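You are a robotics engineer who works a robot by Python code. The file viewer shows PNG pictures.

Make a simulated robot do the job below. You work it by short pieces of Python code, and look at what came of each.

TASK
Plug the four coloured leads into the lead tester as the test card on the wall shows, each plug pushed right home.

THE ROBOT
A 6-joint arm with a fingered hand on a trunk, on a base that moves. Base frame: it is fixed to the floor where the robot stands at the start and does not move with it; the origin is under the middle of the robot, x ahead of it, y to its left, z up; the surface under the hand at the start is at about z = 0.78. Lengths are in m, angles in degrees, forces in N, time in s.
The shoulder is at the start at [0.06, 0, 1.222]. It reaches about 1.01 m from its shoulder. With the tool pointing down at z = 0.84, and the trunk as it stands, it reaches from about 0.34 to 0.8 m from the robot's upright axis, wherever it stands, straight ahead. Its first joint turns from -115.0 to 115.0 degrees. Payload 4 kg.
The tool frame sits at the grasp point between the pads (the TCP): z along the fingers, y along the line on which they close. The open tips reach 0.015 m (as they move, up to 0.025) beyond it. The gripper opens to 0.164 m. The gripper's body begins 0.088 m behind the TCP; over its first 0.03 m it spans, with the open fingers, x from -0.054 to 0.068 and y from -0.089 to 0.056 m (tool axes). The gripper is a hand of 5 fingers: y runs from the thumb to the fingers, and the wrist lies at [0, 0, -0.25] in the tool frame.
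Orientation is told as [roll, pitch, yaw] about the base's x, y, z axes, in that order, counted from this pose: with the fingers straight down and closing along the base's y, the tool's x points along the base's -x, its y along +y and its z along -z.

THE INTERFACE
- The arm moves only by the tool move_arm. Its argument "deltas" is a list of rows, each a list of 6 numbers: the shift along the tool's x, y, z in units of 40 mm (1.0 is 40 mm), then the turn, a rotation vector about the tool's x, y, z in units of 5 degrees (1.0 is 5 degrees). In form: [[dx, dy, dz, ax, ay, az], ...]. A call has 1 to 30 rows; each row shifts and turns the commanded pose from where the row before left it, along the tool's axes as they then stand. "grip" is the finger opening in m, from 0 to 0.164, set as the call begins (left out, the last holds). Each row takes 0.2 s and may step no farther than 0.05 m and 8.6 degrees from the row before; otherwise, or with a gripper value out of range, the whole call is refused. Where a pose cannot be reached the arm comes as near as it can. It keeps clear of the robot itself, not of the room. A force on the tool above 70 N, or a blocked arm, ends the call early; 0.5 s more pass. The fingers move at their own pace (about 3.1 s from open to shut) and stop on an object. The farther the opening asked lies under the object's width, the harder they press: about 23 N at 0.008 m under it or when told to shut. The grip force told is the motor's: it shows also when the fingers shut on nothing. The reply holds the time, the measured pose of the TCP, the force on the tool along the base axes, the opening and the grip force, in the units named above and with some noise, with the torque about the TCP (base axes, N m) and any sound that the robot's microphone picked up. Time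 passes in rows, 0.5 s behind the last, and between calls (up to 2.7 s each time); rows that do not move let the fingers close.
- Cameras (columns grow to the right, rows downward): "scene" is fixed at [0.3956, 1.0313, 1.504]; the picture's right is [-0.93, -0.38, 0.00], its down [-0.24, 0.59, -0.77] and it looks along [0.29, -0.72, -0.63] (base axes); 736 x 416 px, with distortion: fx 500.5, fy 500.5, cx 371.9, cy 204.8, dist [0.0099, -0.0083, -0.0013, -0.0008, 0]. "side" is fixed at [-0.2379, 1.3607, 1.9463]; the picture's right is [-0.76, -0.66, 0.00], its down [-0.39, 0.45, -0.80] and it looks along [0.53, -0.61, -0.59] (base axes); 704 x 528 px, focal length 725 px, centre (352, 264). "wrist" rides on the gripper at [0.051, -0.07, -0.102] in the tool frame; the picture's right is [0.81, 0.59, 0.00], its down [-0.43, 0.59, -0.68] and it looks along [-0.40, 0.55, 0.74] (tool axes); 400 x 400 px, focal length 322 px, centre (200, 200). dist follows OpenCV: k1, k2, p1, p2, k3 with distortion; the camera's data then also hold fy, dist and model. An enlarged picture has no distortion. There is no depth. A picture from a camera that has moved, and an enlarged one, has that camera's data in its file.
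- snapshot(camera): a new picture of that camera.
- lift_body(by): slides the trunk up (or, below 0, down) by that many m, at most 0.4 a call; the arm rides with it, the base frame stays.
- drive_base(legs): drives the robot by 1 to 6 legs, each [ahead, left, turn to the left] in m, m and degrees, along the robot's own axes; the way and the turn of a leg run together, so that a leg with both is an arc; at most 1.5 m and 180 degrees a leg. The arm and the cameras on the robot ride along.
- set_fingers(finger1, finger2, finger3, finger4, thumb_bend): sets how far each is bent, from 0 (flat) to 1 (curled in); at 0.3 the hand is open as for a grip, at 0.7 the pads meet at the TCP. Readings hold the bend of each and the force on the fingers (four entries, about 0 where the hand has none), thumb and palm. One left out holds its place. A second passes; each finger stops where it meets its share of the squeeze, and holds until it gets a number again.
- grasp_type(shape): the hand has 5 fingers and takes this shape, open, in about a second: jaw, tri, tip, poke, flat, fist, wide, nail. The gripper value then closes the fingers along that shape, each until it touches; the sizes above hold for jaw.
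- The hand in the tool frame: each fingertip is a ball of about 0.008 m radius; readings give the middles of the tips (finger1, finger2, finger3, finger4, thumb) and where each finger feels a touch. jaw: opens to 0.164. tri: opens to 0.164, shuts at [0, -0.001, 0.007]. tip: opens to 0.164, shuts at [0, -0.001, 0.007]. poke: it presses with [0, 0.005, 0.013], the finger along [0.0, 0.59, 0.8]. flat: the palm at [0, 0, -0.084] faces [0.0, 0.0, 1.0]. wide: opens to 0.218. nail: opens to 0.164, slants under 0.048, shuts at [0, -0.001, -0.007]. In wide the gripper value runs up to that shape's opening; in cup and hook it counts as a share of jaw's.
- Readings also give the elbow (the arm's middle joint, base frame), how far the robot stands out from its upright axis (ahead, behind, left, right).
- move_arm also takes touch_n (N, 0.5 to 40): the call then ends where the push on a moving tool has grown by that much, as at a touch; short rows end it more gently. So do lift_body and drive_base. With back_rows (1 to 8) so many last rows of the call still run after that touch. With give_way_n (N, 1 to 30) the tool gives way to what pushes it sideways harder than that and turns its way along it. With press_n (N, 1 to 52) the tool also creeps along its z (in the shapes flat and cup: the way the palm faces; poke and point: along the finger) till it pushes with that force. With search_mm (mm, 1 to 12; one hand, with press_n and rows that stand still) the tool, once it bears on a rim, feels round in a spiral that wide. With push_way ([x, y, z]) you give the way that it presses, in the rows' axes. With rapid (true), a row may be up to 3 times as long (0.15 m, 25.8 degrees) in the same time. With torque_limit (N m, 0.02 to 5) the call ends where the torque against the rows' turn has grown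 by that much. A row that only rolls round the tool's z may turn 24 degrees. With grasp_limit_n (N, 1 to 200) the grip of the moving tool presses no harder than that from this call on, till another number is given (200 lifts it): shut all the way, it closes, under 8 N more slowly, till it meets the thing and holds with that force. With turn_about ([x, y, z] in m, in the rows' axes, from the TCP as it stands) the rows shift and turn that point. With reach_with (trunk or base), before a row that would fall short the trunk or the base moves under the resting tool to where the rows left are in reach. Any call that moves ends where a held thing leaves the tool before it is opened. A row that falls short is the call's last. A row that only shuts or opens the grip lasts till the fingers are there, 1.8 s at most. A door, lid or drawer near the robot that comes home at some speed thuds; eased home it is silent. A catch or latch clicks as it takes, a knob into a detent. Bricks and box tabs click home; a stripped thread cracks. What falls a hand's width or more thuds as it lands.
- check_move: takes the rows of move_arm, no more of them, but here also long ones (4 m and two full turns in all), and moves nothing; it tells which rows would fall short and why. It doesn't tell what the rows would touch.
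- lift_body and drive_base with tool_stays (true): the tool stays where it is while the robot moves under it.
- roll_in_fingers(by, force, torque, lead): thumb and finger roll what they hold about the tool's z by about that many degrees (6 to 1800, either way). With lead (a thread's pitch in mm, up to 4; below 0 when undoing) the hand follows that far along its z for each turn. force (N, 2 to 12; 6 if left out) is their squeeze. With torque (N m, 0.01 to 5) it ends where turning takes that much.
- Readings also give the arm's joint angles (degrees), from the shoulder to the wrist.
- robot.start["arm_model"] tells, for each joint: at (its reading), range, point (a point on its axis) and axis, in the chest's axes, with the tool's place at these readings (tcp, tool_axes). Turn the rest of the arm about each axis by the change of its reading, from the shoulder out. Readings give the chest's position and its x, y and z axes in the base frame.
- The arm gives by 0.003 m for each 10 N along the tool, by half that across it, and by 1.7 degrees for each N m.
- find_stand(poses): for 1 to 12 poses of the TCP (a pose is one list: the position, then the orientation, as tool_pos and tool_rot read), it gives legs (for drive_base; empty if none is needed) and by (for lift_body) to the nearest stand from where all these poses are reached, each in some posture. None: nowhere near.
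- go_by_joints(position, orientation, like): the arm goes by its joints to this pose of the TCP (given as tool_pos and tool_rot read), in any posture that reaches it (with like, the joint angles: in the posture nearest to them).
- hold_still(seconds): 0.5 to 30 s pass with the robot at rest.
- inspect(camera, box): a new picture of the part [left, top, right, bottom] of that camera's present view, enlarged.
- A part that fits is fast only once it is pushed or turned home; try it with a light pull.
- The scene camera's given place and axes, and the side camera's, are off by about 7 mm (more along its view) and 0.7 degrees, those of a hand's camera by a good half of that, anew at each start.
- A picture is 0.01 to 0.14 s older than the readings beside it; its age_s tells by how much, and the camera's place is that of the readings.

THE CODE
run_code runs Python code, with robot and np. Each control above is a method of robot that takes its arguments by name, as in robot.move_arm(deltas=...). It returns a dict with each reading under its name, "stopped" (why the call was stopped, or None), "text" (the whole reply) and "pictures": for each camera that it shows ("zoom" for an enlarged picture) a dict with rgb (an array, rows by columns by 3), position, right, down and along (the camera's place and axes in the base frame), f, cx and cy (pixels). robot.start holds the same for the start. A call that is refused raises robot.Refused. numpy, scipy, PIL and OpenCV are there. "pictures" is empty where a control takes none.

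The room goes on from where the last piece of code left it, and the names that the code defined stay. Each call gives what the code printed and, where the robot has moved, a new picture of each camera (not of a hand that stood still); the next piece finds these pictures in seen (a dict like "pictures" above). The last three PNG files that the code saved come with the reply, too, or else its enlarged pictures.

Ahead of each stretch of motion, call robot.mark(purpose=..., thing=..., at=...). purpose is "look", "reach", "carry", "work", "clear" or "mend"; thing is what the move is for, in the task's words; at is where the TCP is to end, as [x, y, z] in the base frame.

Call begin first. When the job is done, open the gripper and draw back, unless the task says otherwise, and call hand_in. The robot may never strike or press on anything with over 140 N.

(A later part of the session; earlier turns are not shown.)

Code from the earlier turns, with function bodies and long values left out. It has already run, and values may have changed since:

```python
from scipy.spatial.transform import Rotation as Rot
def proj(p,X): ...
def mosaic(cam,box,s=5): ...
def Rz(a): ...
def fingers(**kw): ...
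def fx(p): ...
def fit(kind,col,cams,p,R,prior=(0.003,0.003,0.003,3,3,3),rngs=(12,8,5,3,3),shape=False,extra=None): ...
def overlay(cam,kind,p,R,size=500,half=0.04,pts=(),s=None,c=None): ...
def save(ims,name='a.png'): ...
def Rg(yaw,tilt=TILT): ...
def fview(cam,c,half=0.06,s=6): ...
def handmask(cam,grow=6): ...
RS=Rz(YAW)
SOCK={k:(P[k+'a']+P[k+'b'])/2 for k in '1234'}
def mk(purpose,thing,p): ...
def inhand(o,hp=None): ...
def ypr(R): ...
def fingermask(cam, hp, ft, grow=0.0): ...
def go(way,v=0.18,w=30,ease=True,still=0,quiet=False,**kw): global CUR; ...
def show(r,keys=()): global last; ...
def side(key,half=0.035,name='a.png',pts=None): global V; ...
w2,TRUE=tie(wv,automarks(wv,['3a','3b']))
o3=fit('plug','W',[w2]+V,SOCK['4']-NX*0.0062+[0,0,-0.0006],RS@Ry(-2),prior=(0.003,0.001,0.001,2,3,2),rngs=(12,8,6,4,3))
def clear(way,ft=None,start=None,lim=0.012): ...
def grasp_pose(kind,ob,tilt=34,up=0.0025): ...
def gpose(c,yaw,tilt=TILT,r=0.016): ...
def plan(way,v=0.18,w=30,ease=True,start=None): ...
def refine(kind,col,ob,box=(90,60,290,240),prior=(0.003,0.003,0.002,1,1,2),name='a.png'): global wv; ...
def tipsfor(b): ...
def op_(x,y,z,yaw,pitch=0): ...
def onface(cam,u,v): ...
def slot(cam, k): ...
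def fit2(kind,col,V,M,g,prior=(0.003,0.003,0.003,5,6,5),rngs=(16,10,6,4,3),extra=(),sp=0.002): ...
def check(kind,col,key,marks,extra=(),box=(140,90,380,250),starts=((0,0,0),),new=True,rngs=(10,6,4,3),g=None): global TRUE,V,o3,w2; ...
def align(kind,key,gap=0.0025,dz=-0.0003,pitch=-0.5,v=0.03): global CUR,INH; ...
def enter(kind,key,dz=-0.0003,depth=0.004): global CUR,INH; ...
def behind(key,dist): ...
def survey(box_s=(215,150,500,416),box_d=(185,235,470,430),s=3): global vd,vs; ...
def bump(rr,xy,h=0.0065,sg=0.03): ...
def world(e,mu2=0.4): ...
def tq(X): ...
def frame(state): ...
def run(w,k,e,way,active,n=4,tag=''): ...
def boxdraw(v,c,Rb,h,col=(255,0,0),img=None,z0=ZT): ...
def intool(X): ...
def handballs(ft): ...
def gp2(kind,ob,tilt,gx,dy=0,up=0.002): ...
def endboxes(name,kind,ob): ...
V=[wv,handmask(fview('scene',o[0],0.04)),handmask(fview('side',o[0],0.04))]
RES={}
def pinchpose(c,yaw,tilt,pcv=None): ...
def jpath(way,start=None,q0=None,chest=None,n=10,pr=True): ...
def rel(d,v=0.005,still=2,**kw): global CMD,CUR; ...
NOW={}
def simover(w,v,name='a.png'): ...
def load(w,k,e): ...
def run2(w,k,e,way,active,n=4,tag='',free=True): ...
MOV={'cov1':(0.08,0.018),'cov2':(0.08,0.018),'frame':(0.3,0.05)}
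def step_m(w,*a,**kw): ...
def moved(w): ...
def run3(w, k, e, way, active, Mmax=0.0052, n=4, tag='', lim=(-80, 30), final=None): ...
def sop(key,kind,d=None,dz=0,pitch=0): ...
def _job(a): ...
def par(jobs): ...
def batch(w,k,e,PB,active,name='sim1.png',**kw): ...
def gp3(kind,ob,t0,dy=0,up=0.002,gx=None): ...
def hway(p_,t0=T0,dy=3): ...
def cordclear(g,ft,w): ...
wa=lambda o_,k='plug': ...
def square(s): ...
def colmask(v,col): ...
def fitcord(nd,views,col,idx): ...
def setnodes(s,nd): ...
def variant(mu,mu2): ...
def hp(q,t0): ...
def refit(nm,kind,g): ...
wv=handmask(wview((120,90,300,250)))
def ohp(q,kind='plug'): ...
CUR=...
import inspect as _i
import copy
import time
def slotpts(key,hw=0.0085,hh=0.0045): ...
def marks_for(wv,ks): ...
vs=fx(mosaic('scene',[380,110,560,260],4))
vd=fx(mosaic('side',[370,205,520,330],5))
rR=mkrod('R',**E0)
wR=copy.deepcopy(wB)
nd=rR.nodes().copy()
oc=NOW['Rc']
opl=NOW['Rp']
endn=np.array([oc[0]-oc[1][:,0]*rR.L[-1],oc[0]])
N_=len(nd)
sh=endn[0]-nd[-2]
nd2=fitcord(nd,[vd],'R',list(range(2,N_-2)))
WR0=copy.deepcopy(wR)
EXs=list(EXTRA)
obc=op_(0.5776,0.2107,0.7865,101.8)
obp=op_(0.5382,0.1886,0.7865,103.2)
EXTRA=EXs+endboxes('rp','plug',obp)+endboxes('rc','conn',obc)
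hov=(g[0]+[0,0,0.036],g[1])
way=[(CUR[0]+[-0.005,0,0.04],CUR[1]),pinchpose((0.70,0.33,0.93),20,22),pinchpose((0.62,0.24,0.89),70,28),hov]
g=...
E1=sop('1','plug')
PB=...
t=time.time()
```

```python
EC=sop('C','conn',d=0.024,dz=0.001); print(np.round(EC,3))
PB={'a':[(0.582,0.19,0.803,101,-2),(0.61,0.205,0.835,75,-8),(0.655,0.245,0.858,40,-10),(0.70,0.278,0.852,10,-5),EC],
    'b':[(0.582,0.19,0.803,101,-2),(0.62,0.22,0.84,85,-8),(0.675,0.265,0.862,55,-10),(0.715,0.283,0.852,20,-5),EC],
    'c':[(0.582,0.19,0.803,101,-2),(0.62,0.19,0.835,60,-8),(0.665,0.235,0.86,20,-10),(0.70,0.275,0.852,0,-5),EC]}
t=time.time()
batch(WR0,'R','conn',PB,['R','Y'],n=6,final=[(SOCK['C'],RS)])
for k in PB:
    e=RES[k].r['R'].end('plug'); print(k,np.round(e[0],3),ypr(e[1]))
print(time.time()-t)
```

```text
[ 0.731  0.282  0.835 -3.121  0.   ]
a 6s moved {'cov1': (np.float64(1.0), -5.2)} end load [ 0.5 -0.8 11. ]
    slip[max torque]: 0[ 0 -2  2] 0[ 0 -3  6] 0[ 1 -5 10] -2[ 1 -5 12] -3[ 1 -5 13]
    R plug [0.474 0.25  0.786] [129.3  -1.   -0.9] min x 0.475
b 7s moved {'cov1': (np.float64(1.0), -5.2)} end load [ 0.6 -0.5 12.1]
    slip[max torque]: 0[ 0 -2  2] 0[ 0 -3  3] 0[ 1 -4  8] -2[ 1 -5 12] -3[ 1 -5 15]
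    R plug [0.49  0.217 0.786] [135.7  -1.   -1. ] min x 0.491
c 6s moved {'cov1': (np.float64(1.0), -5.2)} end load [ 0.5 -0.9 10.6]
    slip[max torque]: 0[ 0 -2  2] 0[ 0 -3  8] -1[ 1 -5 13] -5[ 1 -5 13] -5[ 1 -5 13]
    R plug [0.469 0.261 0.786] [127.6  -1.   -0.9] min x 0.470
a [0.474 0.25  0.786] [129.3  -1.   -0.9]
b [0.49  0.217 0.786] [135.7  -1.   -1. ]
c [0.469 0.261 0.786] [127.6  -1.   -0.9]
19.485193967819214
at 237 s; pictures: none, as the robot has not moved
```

View /workdir/runs/start0/sim1.png

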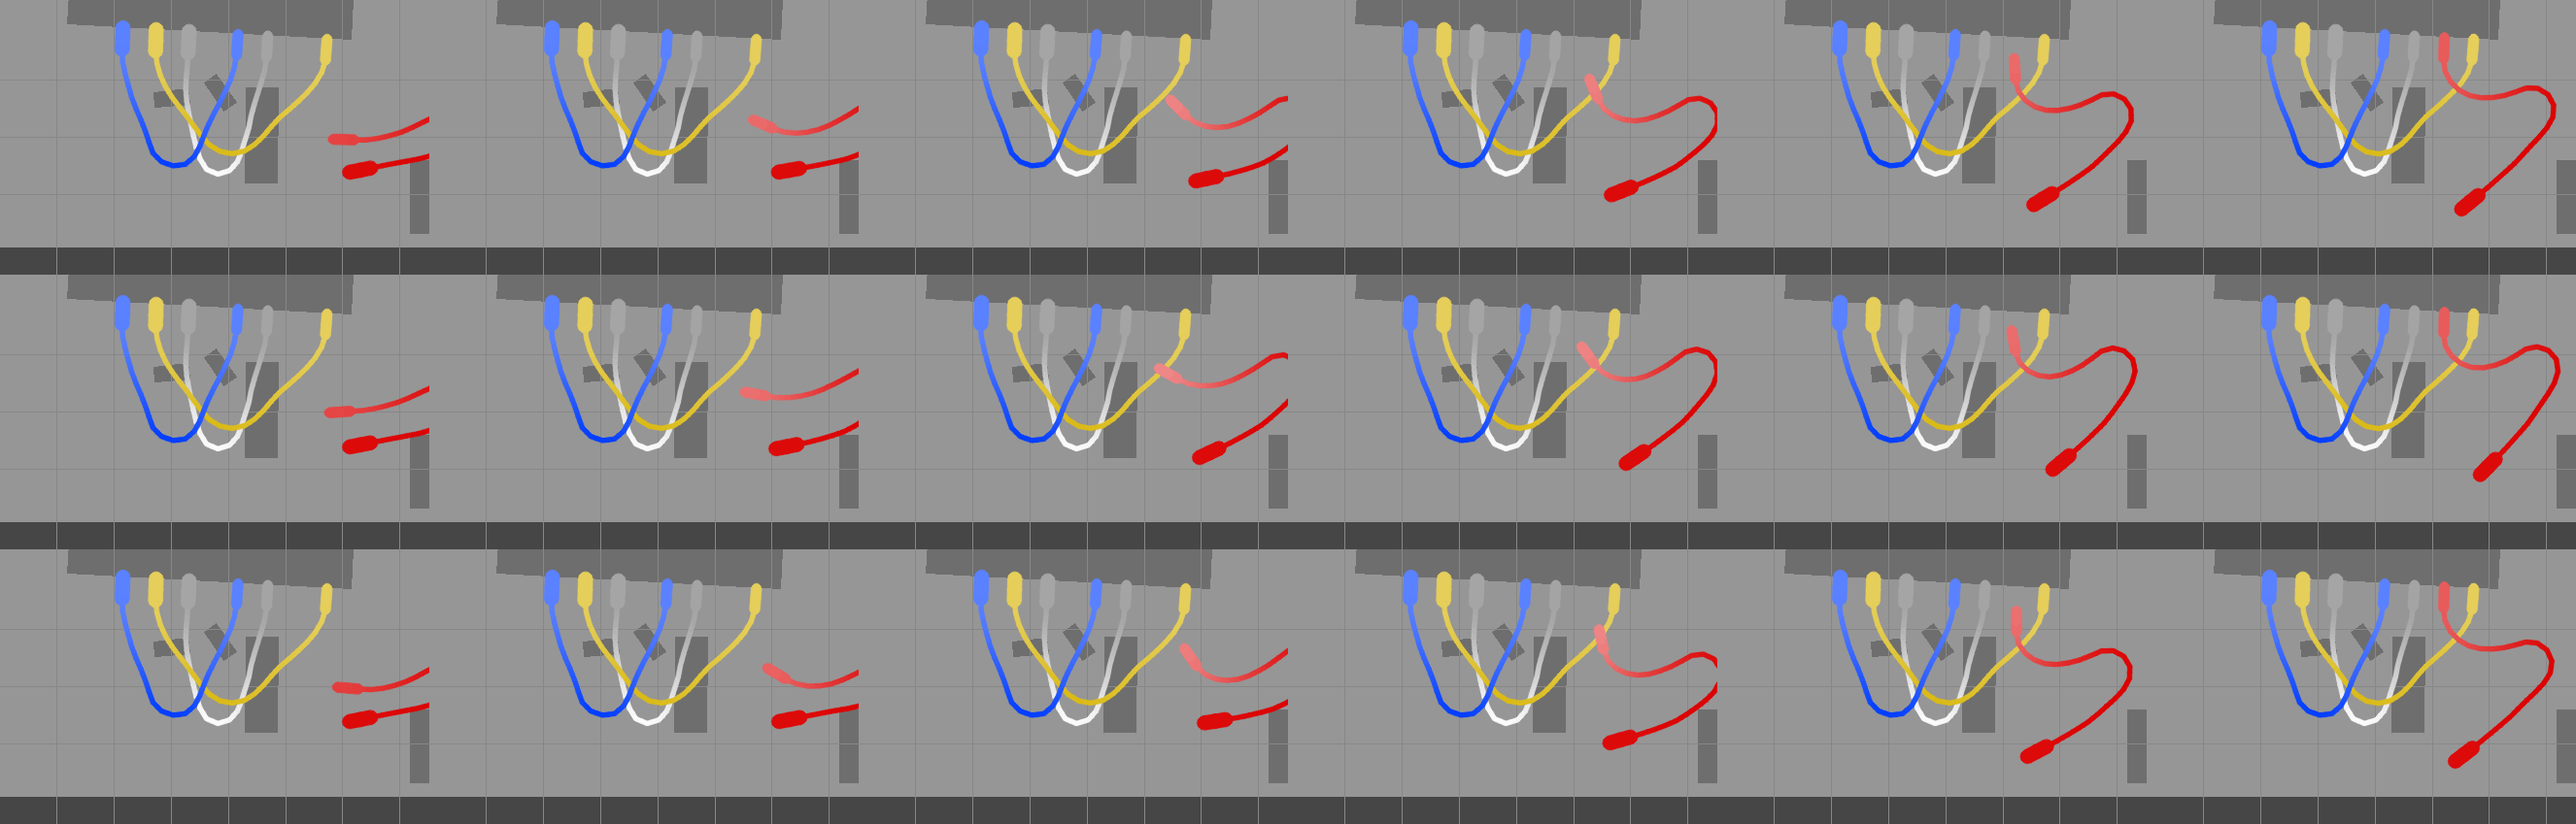

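```python
g0=gp3('conn',obc,35); nL=obc[1][:,1]
gs=(g0[0]-nL*0.0052+[0,0,0.0072],g0[1])
hov=(gs[0]+[0,0,0.029],gs[1])
clear([gs],start=hov,lim=0.008); print(cordclear(gs,last['fingertips'],WR0))
way=[(CUR[0]+[-0.003,0.001,0.04],CUR[1]),pinchpose((0.705,0.335,0.92),20,25),pinchpose((0.62,0.24,0.88),70,31),hov]
Q=jpath(way,n=8); clear(way)
mk('reach','red lead connector',g0[0])
r=go(way,v=0.2,w=42)
o=refine('conn','R',obc,box=(90,40,330,240))
op2=fit('plug','R',[wv],*obp,prior=(0.003,0.003,0.002,1,1,2),rngs=(12,8,5,3)); print(np.round((op2[0]-obp[0])*1000,1))
```

```text
clearance mm {'rp/f1': -0.6, 'rc/f1': 2.6, 'rpn/f1': 3.2}
{}
[ -8  19 115 -25  15  33] 
[ -4  12 113   2  25  -5] 
[  5  10 111  18  37 -39] 
[ 13  10 113  31  44 -70] 
[ 20  12 113  36  52 -95] 
[  26   16  111   36   61 -115] 
[  29   23  105   32   69 -130] 
[  30   32   99   26   76 -144] 
clearance mm {'connB/f4': 8.1}
time 240.7 | tool_pos [0.5875, 0.1915, 0.8361] | contact_force [-0.8, 0.2, 0.3] | finger forces [0.1, 0.1, 0.0, 0.0, 0.0, 0.0] | joint angles [30.1, 31.3, 0.0, 99.0, 25.9, 76.1, -144.3] | stopped None
rows 16 err mm [0.5 0.1 0.5] deg [-0.2  -0.04 -0.1 ] pinch tips [0.0247, -0.0073, 0.0059] [-0.0259, -0.0078, 0.0064]
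cam-based tool pos [0.586  0.1895 0.8358] reading [0.5875, 0.1915, 0.8361] CUR [0.5872 0.1914 0.8358]
conn R p [0.5782 0.2118 0.7878] ypr [101.97   0.35   0.21] n [136] med 0.26
offset mm [0.6 1.1 1.3] [0.2 0.3 0.2]
plug R p [0.5393 0.191  0.7875] ypr [102.63  -0.16  -0.2 ] n [105] med 0.26
[1.1 2.4 1. ]
at 241 s; pictures: scene, wrist, side, a.png
```

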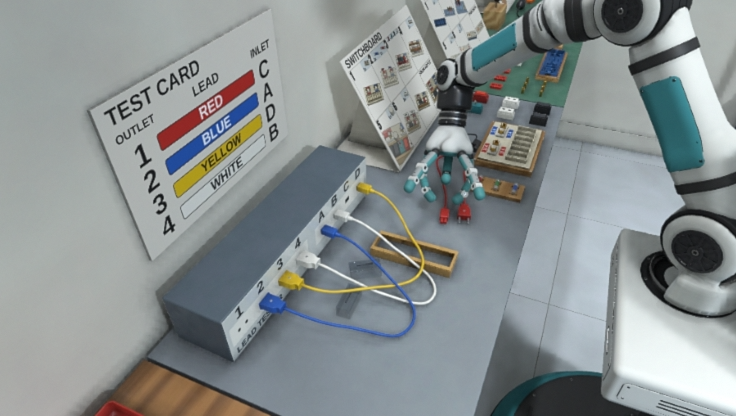

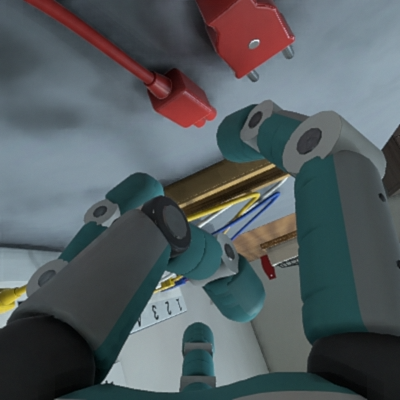

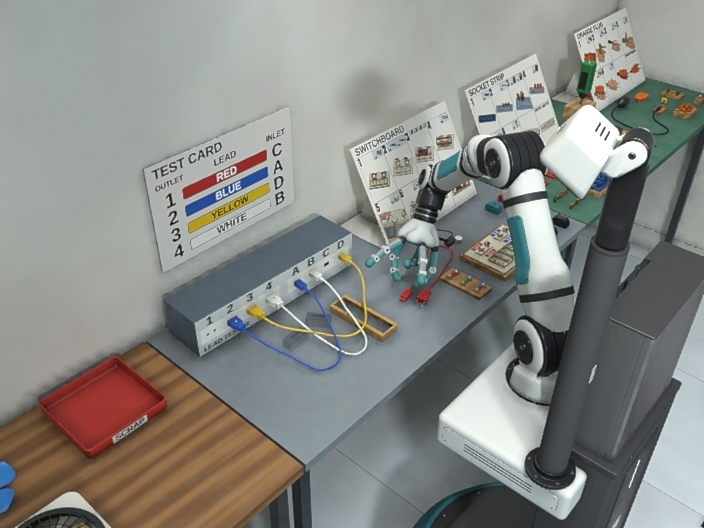

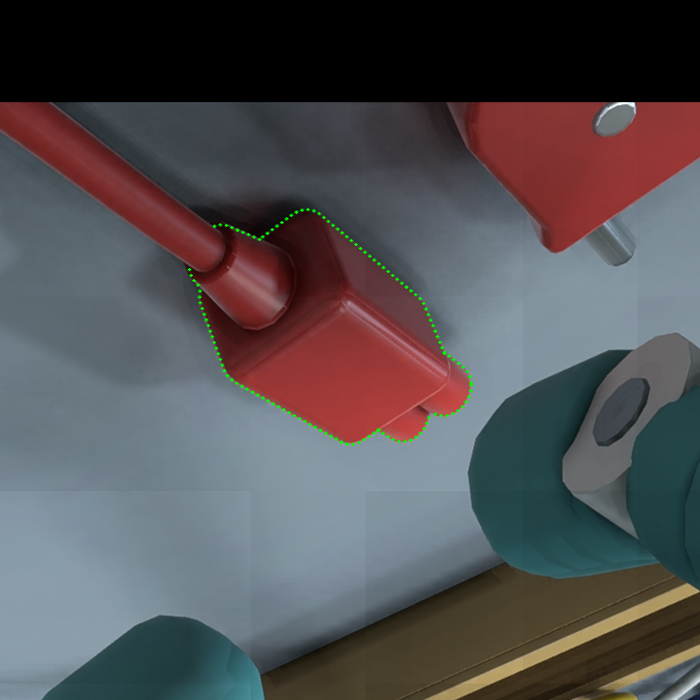

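```python
CUR[0]=CUR[0]-np.array([0.0008,0.0016,0.0011])
gs=(g0[0]-nL*0.0052+[0,0,0.008],g0[1])
ob2=op_(0.5776+0.0275,0.2107+0.003,0.7865,91)
g2=gp3('conn',ob2,35); n2=ob2[1][:,1]
ge=(g2[0]-n2*0.0078+[0,0,0.0065],g2[1])
way=[(gs[0]+[0,0,0.003],gs[1]),(gs[0]-nL*0.003,gs[1]),ge]
print(np.round(wa(ob2,'conn')-wa(obc,'conn'),4))
EXTRA=EXs+endboxes('rp','plug',obp); clear(way,lim=0.006); clear([g2],start=ge,lim=0.006); Q=jpath(way,n=4)
r=go(way,v=0.04,w=12)
o=refine('conn','R',ob2,box=(100,70,320,240),prior=(0.005,0.005,0.002,2,2,8))
```

```text
[0.0236 0.0026 0.    ]
clearance mm {'rp/f1': 1.4, 'rpn/f1': 4.3}
clearance mm {'table/f4': 1.6, 'table/f1': 2.3, 'rp/f1': 2.2, 'rpn/f1': 6.0}
[  30   32   99   26   75 -145] 
[  30   35   99   27   73 -145] 
[  30   35   98   29   71 -141] 
[  30   34   99   32   69 -139] 
time 244.2 | tool_pos [0.6153, 0.1951, 0.8069] | contact_force [-0.5, 0.7, -0.5] | finger forces [0.0, 0.0, 0.0, 0.0, 0.1, 0.0] | joint angles [30.1, 34.4, 0.0, 99.2, 31.9, 69.7, -138.9] | stopped None
rows 11 err mm [2.  2.1 1. ] deg [ 0.3  -0.09  0.  ] pinch tips [0.0255, -0.0079, 0.0072] [-0.0259, -0.0078, 0.0064]
cam-based tool pos [0.6147 0.1942 0.8071] reading [0.6153, 0.1951, 0.8069] CUR [0.6133 0.193  0.8059]
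conn R p [0.6034 0.2155 0.7864] ypr [98.66  0.15  0.82] n [97] med 0.3
offset mm [-1.7  1.8 -0.1] [7.7 0.2 0.8]
at 244 s; pictures: scene, wrist, side, a.png
```

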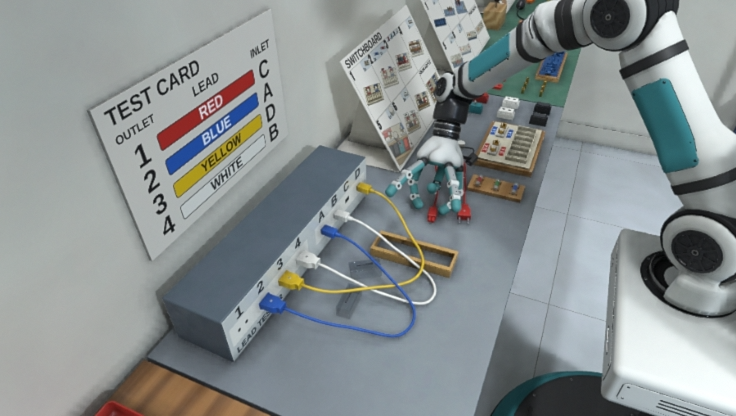

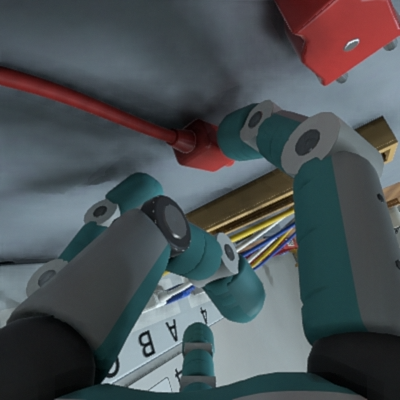

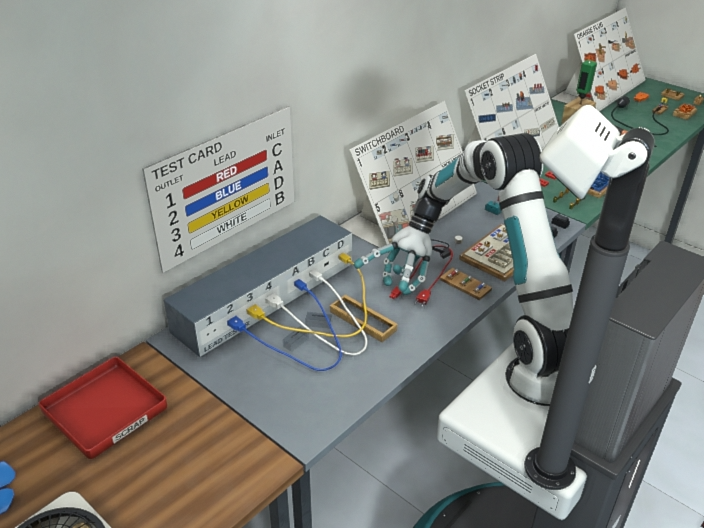

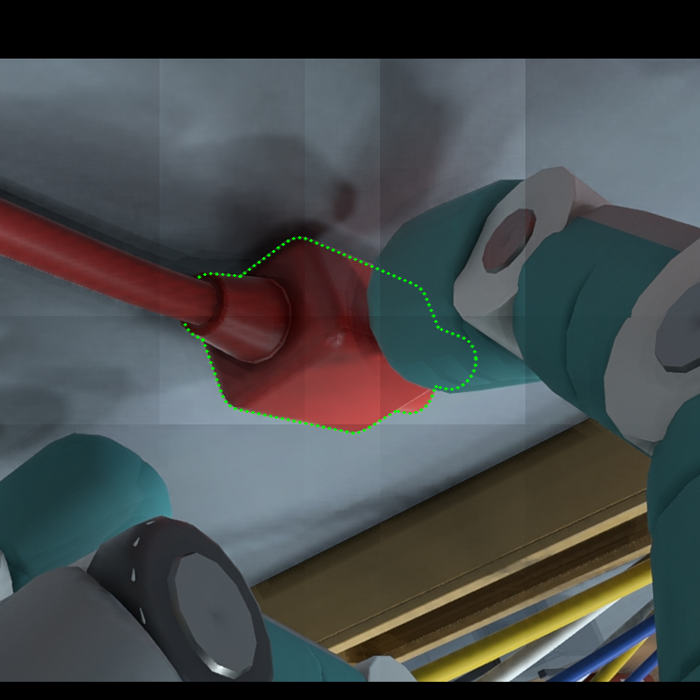

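```python
Vv=[wv,handmask(fview('scene',o[0],0.04)),handmask(fview('side',o[0],0.04))]
for c in Vv[1:]: c['mask']|=fingermask(c,CUR,last['fingertips'])
res=fit2('conn','R',Vv,[],o,rngs=(12,8,5,3)); print(res[0][0],ypr(res[0][1]),res[3],res[4],np.round(res[5][6:9]*1000,1))
save([overlay(c,'conn',*res[0],size=600,half=0.035) for c in [res[1]]+Vv[1:]])
```

```text
[0.6036 0.216  0.786 ] [98.5  0.1  1.2] 194 [97, 64, 49] [ 0.2  0.4 -0.4]
at 244 s; pictures: a.png
```

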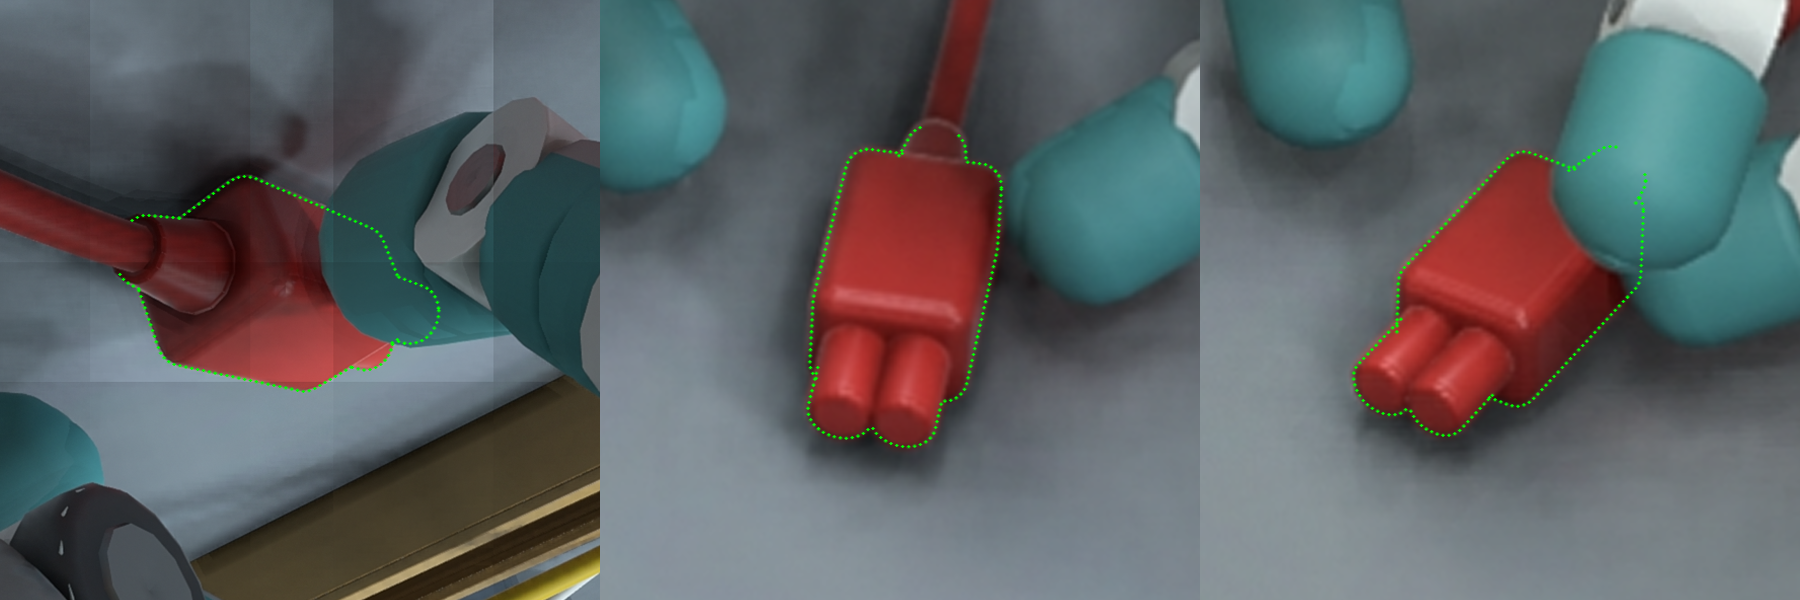

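```python
CUR[0]=res[2][0].copy()
ob=op_(0.6036,0.216,0.7865,98.5); g=gp3('conn',ob,35)
clear([g],lim=0.006)
mk('reach','red lead connector',g[0])
r=go([g],v=0.03,w=14)
r=fingers(finger1=0.72,finger4=0.72)
o=refine('conn','R',ob,box=(110,90,300,250))
Vv=[wv,handmask(fview('scene',o[0],0.04)),handmask(fview('side',o[0],0.04))]
for c in Vv[1:]: c['mask']|=fingermask(c,CUR,last['fingertips'])
res=fit2('conn','R',Vv,[],o,rngs=(12,8,5,3)); print(res[0][0],ypr(res[0][1]),res[3],res[4],np.round(res[5][6:9]*1000,1))
save([overlay(c,'conn',*res[0],size=600,half=0.035) for c in [res[1]]+Vv[1:]])
INH=inhand(res[0],res[2]); print(INH[0],ypr((Rg(0,35)@INH[1])))
pm=(np.array(last['fingertips'][0])+np.array(last['fingertips'][3]))/2; print('pinch in object',np.round(INH[1].T@(pm-INH[0])*1000,1))
```

```text
clearance mm {'table/f1': 1.0, 'table/f4': 1.6, 'rp/f1': 3.9}
time 245.7 | tool_pos [0.608, 0.1961, 0.8013] | contact_force [0.4, 0.6, 0.5] | finger forces [0.0, 0.1, 0.0, 0.0, 0.0, 0.0] | joint angles [29.1, 35.9, 0.0, 97.5, 28.5, 72.0, -143.0] | stopped None
rows 5 err mm [1.3 0.7 1.9] deg [0.  0.  0.2] pinch tips [0.0255, -0.0079, 0.0072] [-0.0259, -0.0078, 0.0064]
time 247.0 | tool_pos [0.6072, 0.1976, 0.802] | contact_force [-0.4, -1.3, 2.0] | opening 0.0457 | gripper_force 4.2 | bend [0.65, 0.02, 0.04, 0.65, 1.0] | finger forces [4.8, 0.1, 0.0, 4.5, 0.0, 0.1] | fingertips [[0.015, -0.0041, 0.01], [0.0693, 0.0952, -0.0112], [-0.0683, 0.0952, -0.0102], [-0.0149, -0.004, 0.01], [0.0, 0.0285, -0.0409]] | stopped None | *mean force [-0.05, -0.22, 0.65] | *touch [[0.0099, -0.0048, 0.0106], None, None, [-0.0101, -0.004, 0.0099], None]
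cam-based tool pos [0.6061 0.1953 0.8019] reading [0.6072, 0.1976, 0.802] CUR [0.6067 0.1954 0.7994]
conn R p [0.6036 0.2185 0.7855] ypr [98.51  0.24  0.32] n [73] med 0.56
offset mm [ 0.   2.5 -1. ] [0.  0.2 0.3]
[0.604  0.2186 0.786 ] [98.5  0.1  1.2] 141 [74, 47, 42] [ 0.2 -0.5  0.7]
[-0.0007  0.0115  0.0252] [-0.   0.1  1.2]
pinch in object [-21.5   0.8   3.5]
at 247 s; pictures: scene, wrist, side, a.png
```

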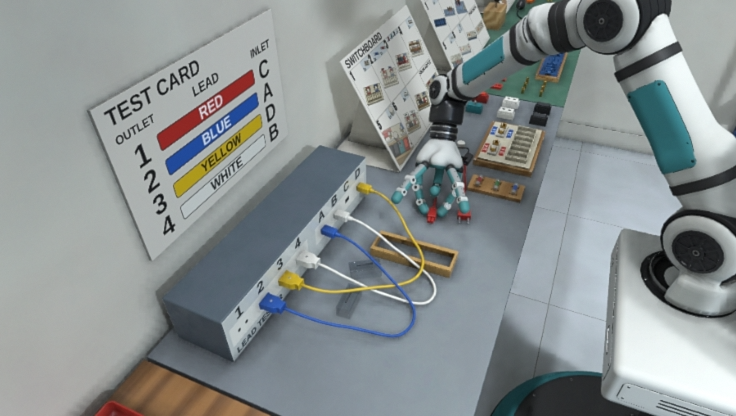

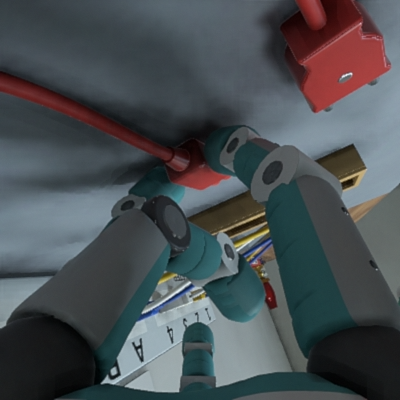

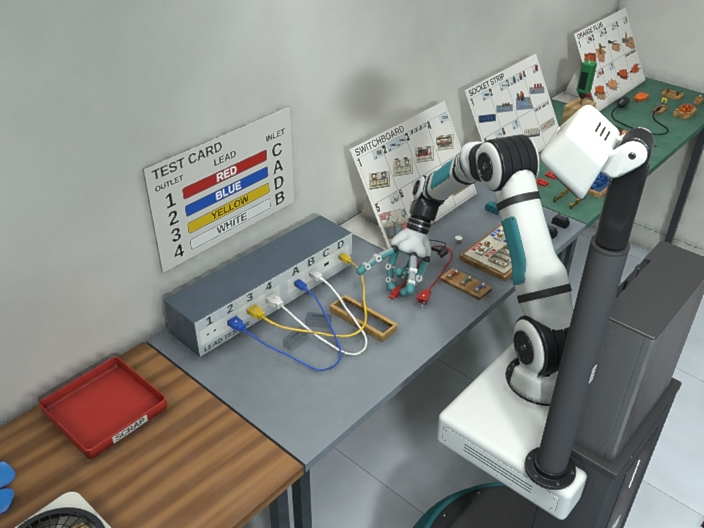

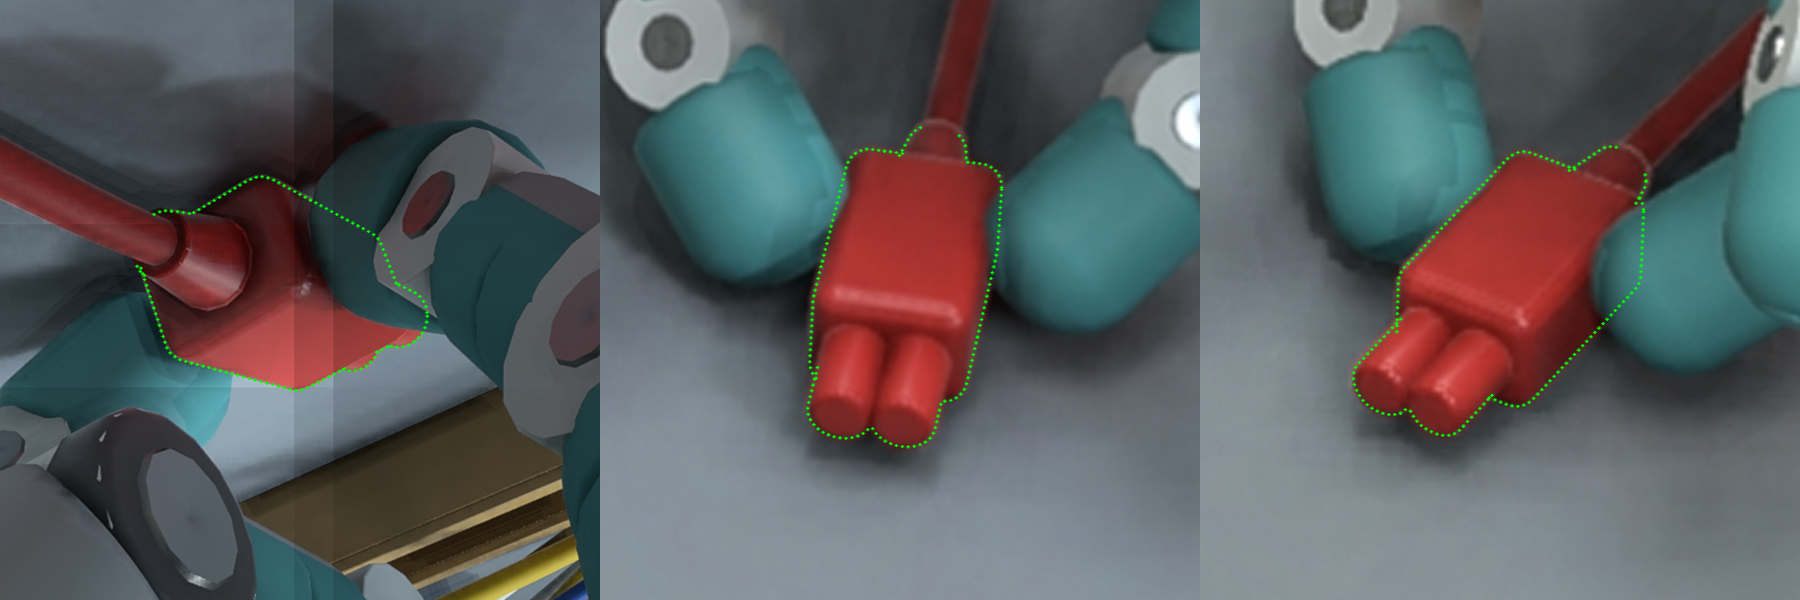

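```python
CUR[0]=res[2][0].copy()
w=copy.deepcopy(WR0); w.move('R','conn',[(np.array([0.604,0.2186,0.7869]),Rz(98.5))],active=['R']); w.settle(20,active=['R']); WR1=w
vs=fx(mosaic('scene',[330,150,520,290],4)); vd=fx(mosaic('side',[300,215,480,350],4))
ndY=fitcord(w.r['Y'].nodes(),[vs,vd],'Y',list(range(12,23))); print(np.round(ndY[12:],3).tolist())
WY=copy.deepcopy(w); setnodes(WY.r['Y'],ndY); simover(WY,vd,'b.png')
s0=(0.607,0.198)
PB={'a':[(0.607,0.199,0.803,98,-2),(0.62,0.215,0.838,75,-9),(0.655,0.25,0.86,40,-12),(0.70,0.278,0.853,10,-6),EC],
    'b':[(0.607,0.199,0.803,98,-2),(0.605,0.225,0.838,70,-9),(0.625,0.27,0.86,30,-12),(0.685,0.285,0.855,3,-6),EC],
    'c':[(0.607,0.199,0.803,98,-2),(0.61,0.24,0.84,85,-9),(0.64,0.30,0.862,50,-12),(0.695,0.30,0.858,12,-6),EC]}
batch(WR1,'R','conn',PB,['R','Y'],n=6,final=[(SOCK['C'],RS)],Mmax=0.006)
EXTRA=list(EXs)
def handcheck(way,w,skip):
    p,R=CUR[0].copy(),CUR[1]; best={}
    for i,row in enumerate(plan(way,0.05,10,False)):
        p=p+R@np.array(row[:3])*0.04; R=R@Rot.from_rotvec(np.radians(np.array(row[3:])*5)).as_matrix()
        for a,b in cordclear((p,R),last['fingertips'],w).items():
            if a[0]!=skip and b<best.get(a,(99,))[0]: best[a]=(b,np.round(p,3).tolist())
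    print(best)
for k in PB:
    way=[ohp(q,'conn') for q in PB[k]]; print(k); Q=jpath(way,n=7); clear(way); handcheck(way,WY,'R')
```

```text
[[0.573, 0.394, 0.797], [0.575, 0.372, 0.801], [0.584, 0.352, 0.805], [0.598, 0.335, 0.808], [0.613, 0.32, 0.811], [0.629, 0.304, 0.814], [0.644, 0.288, 0.816], [0.659, 0.272, 0.818], [0.674, 0.256, 0.82], [0.692, 0.243, 0.823], [0.712, 0.235, 0.829], [0.734, 0.231, 0.833], [0.773, 0.228, 0.833]]
a 6s moved {'cov1': (np.float64(1.0), -5.2)} end load [ 0.5 -0.8 11. ]
    slip[max torque]: 0[ 0 -2  0] 0[ 0 -3  5] 0[ 1 -4 10] 0[ 1 -6 12] 0[ 1 -6 13]
    R plug [0.474 0.248 0.786] [129.7  -1.   -0.9] min x 0.475
b 6s moved {'cov1': (np.float64(1.0), -5.2)} end load [ 0.5 -1.1  9.9]
    slip[max torque]: 0[ 0 -2  0] 0[ 0 -3  8] 0[ 1 -5 12] 0[ 1 -6 12] 0[ 1 -6 12]
    R plug [0.457 0.272 0.786] [127.5  -1.   -0.8] min x 0.458
c 7s moved {'cov1': (np.float64(1.0), -5.2)} end load [ 0.6 -0.8 10.9]
    slip[max torque]: 0[ 0 -2  0] 0[ 0 -3  4] 0[ 1 -4 10] -0[ 1 -6 12] -0[ 1 -6 12]
    R plug [0.473 0.236 0.786] [133.6  -1.   -0.9] min x 0.473
a
[  29   36   97   29   73 -143] 
[  33   30  103   39   72 -138] 
[  33   24  112   51   63 -131] 
[  30   17  122   65   51 -126] 
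[  23   12  128   77   36 -119] 
[  12   10  129   83   16 -103] 
[  4  17 120  -4   9   3] 
clearance mm {'table/f1': 5.9, 'table/f4': 6.1}
{}
b
[  29   36   97   29   73 -143] 
[  33   29  105   39   70 -138] 
[  34   21  116   51   62 -133] 
[  31   13  128   65   50 -128] 
[  24    6  137   84   36 -126] 
[  12    5  136   94   16 -114] 
[  4  17 120  -4   9   3] 
clearance mm {'table/f1': 5.9, 'table/f4': 6.1}
{}
c
[  30   36   97   29   73 -143] 
[  30   28  106   42   73 -138] 
[  28   19  118   55   61 -131] 
[  24   13  127   69   48 -125] 
[  17    9  130   78   32 -115] 
[  9   9 129  80  14 -98] 
[  4  17 120  -4   9   3] 
clearance mm {'table/f1': 5.8, 'table/f4': 6.0}
{}
at 247 s; pictures: b.png
```

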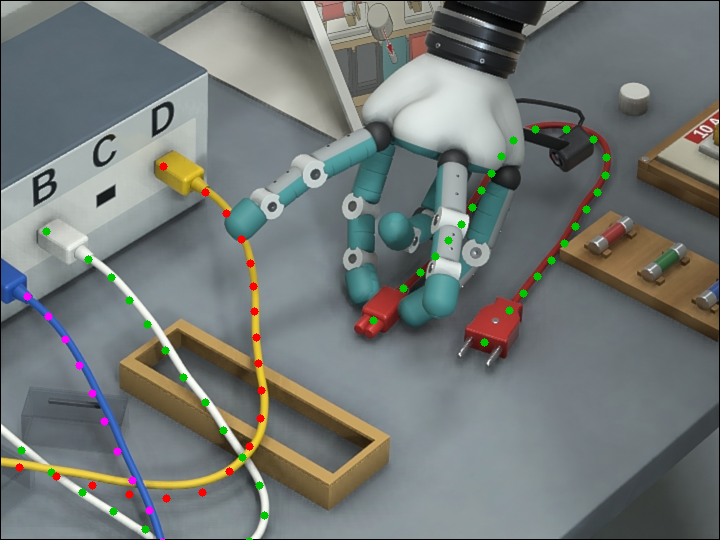

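```python
Pth=[(0.607,0.199,0.803,98,-2),(0.622,0.212,0.832,75,-7),(0.66,0.245,0.848,42,-8),(0.705,0.276,0.844,12,-3),sop('C','conn',d=0.024,dz=0.0005,pitch=0)]
way=[ohp(q,'conn') for q in Pth]; Q=jpath(way,n=8); clear(way); handcheck(way,WY,'R')
batch(WR1,'R','conn',{'a':Pth},['R','Y'],n=6,final=[(SOCK['C'],RS)],Mmax=0.006)
mk('carry','red lead connector to inlet C',way[-1][0])
r=fingers(finger1=0.72,finger4=0.72)
r=go(way,v=0.08,w=24)
check('conn','R','C',[],starts=((0,0,0),(4,-4,0)))
```

```text
[  29   36   97   29   73 -143] 
[  32   31  102   38   71 -138] 
[  33   26  109   47   65 -132] 
[  31   20  116   56   55 -125] 
[  26   16  123   66   43 -119] 
[  19   13  126   71   28 -106] 
[ 10  13 125  64  14 -82] 
[  4  17 120  -4   8   3] 
clearance mm {'table/f1': 5.9, 'table/f4': 6.1}
{}
a 6s moved {'cov1': (np.float64(1.0), -5.2)} end load [ 0.5 -0.8 11.2]
    slip[max torque]: 0[ 0 -2  0] 0[ 0 -3  5] 0[ 1 -4 10] 0[ 1 -5 12] 0[ 1 -5 13]
    R plug [0.477 0.245 0.786] [130.1  -1.   -0.9] min x 0.478
time 248.0 | tool_pos [0.6074, 0.1961, 0.8013] | contact_force [0.6, -0.5, -0.4] | opening 0.0459 | gripper_force 7.0 | bend [0.65, 0.02, 0.04, 0.65, 1.0] | finger forces [6.9, 0.0, 0.0, 6.9, 0.0, 0.0] | fingertips [[0.0146, -0.0037, 0.0087], [0.0693, 0.0952, -0.0112], [-0.0683, 0.0952, -0.0102], [-0.0147, -0.0028, 0.0085], [0.0003, 0.0274, -0.0409]] | stopped None | *mean force [0.07, -0.26, 0.43] | *touch [[0.0092, -0.0025, 0.0086], None, None, [-0.009, -0.0024, 0.0092], None]
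time 253.5 | tool_pos [0.7289, 0.2852, 0.8492] | contact_force [-0.6, -0.1, 1.3] | finger forces [7.0, 0.0, 0.0, 7.0, 0.1, 0.0] | joint angles [3.7, 16.5, 0.0, 119.9, -4.2, 8.4, 2.9] | stopped None | *touch [[0.0096, -0.0035, 0.009], None, None, [-0.009, -0.003, 0.0094], None]
rows 25 err mm [1.1 1.7 0.9] deg [-0.13 -0.13 -0.18] pinch tips [0.0146, -0.0037, 0.0087] [-0.0147, -0.0028, 0.0085]
cam-based tool pos [0.7275 0.285  0.8505] reading [0.7289, 0.2852, 0.8492] CUR [0.7283 0.2842 0.8487]
(0, 0, 0) tip rel mm [-12.3   4.    1.4] [ 1.9 -4.5 -0.8] inl 131 [76, 41, 37] hand [-1.4  2.3 -2.3]
(4, -4, 0) tip rel mm [-12.4   4.3   1.8] [ 2.  -4.6 -0.4] inl 130 [75, 41, 36] hand [-1.4  2.6 -2. ]
at 254 s; pictures: scene, wrist, side, a.png
```

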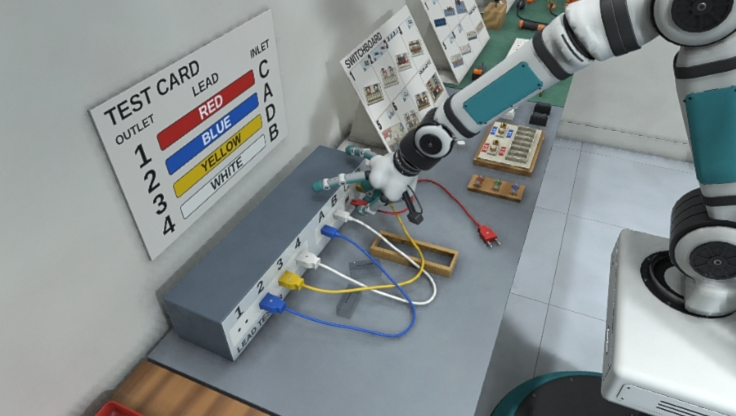

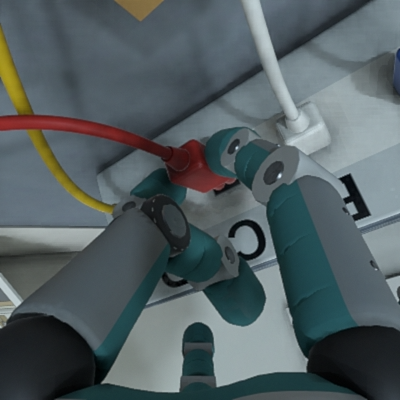

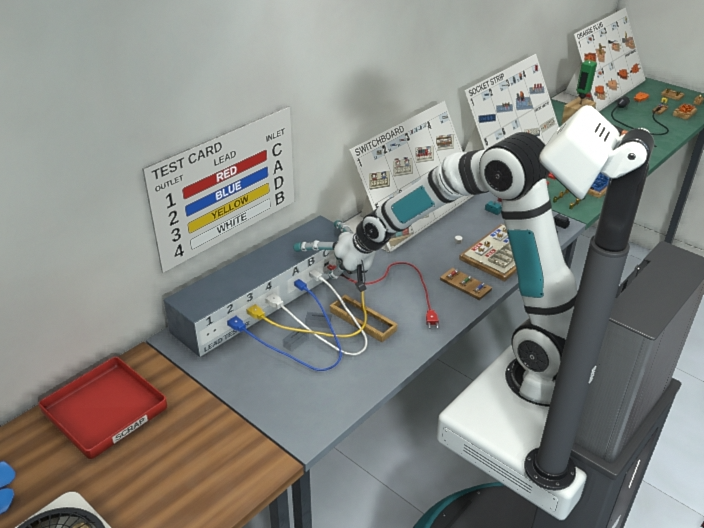

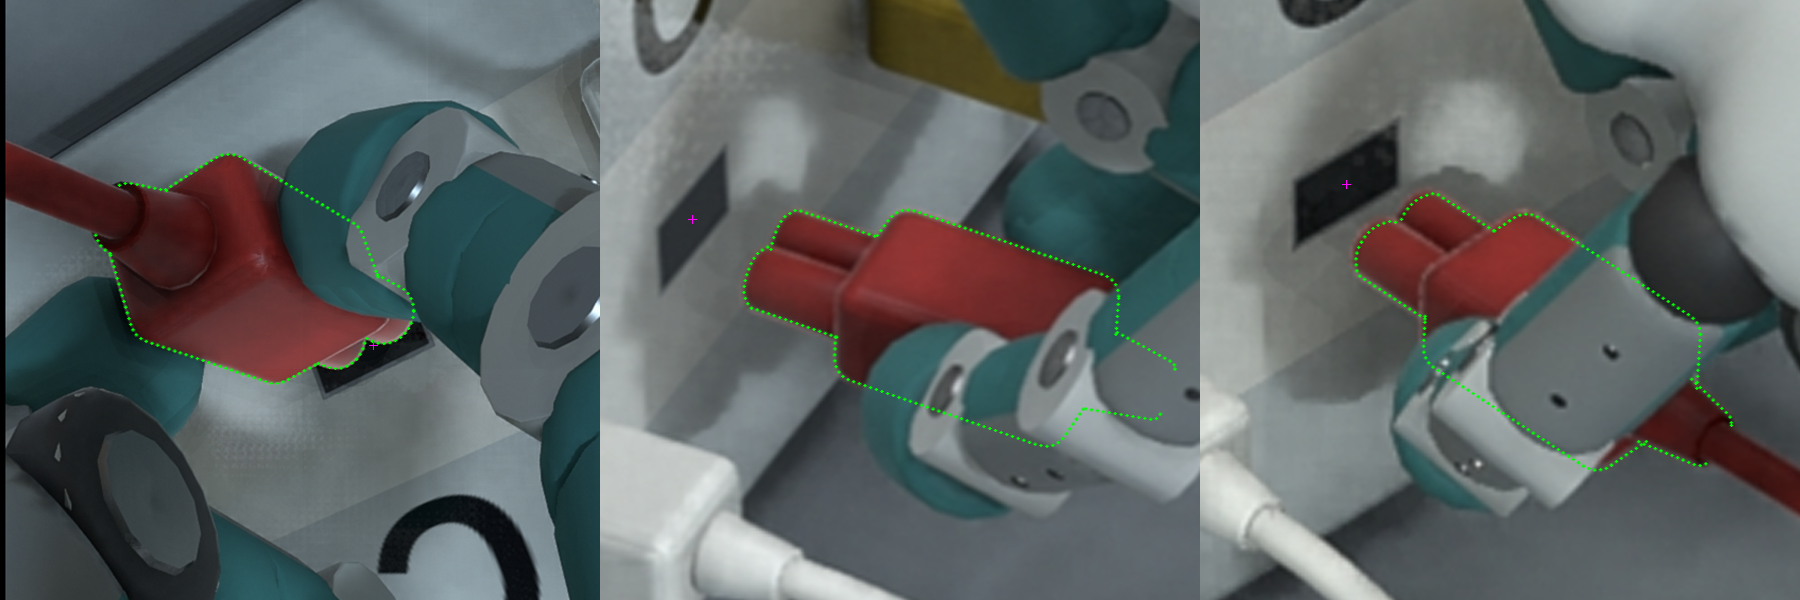

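```python
save([overlay(c,'conn',*o3,size=600,pts=slotpts('C',0.00815),half=0.02,c=SOCK['C']) for c in [w2]+V[1:]])
```

```text
at 254 s; pictures: a.png
```

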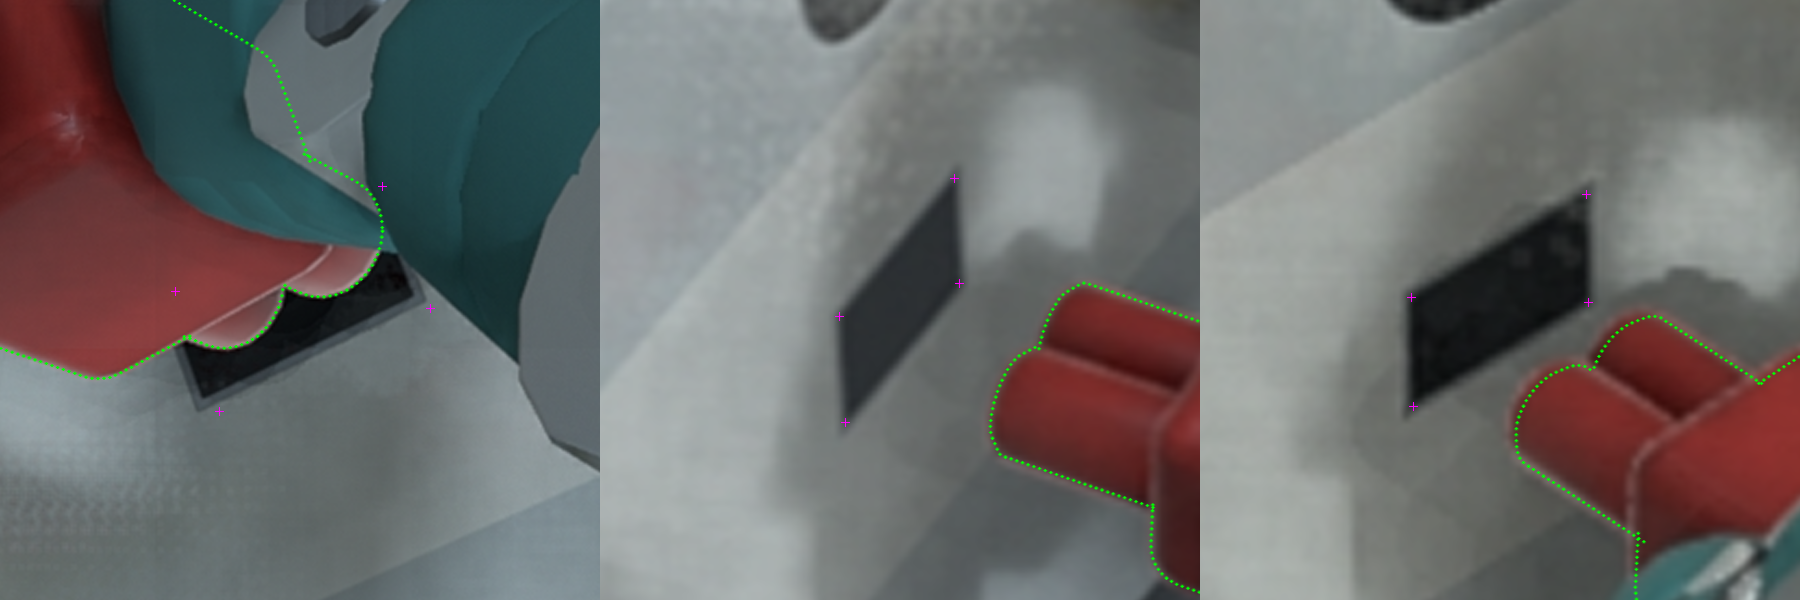

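```python
def ovuv(cam,c,half,size,px):
    d=np.linalg.norm(c-cam['position']); return np.array(proj(cam,c))+(np.array(px)-size/2)*(2*half*cam['f']/d)/size
Xa=SOCK['C']+RS@np.array([0,0.00815,0.0045]); Xb=SOCK['C']+RS@np.array([0,-0.00815,0.0045])
print(proj(w2,Xa),ovuv(w2,SOCK['C'],0.02,600,(430,309)))
off=np.array(proj(w2,Xa))-ovuv(w2,SOCK['C'],0.02,600,(430,309))
MK=[(Xa,ovuv(w2,SOCK['C'],0.02,600,(414,295))+off,1.0),(Xb,ovuv(w2,SOCK['C'],0.02,600,(203,399))+off,1.0)]
check('conn','R','C',MK,new=False,g=o3)
mk('carry','red lead connector to inlet C',behind('C',0.036)[0])
r=align('conn','C',pitch=-0.5,dz=0)
check('conn','R','C',[])
save([overlay(c,'conn',*o3,size=600,pts=slotpts('C',0.00815),half=0.02,c=SOCK['C']) for c in [w2]+V[1:]],'b.png')
```

```text
[407.6384 380.517 ] [407.1377 380.7649]
(0, 0, 0) tip rel mm [-13.    5.1   2.7] [ 2.  -4.4 -0.5] inl 126 [76, 40, 35] hand [-1.6  3.2 -1.1]
clearance mm {'connB/f1': 3.8, 'connD/f4': 6.2, 'tester/th': 1.8, 'tester/f1': 3.7, 'tester/f4': 4.7}
time 254.8 | tool_pos [0.7385, 0.2814, 0.8493] | contact_force [-0.2, -0.5, 0.7] | finger forces [6.9, 0.0, 0.0, 7.1, 0.0, 0.0] | joint angles [3.9, 18.8, 0.0, 115.1, -4.6, 14.6, 4.8] | stopped None | *touch [[0.01, -0.0024, 0.0089], None, None, [-0.009, -0.0035, 0.009], None]
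rows 5 err mm [ 0.8 -1.4  2. ] deg [-0.04 -0.23  0.01] pinch tips [0.0146, -0.0037, 0.0087] [-0.0147, -0.0028, 0.0085]
cam-based tool pos [0.739  0.2804 0.8497] reading [0.7385, 0.2814, 0.8493] CUR [0.7377 0.2828 0.8473]
(0, 0, 0) tip rel mm [-3.  -0.5  0.3] [-0.2 -0.9  0. ] inl 143 [75, 41, 44] hand [-1.  -0.   0.4]
at 255 s; pictures: scene, wrist, side, a.png, b.png
```

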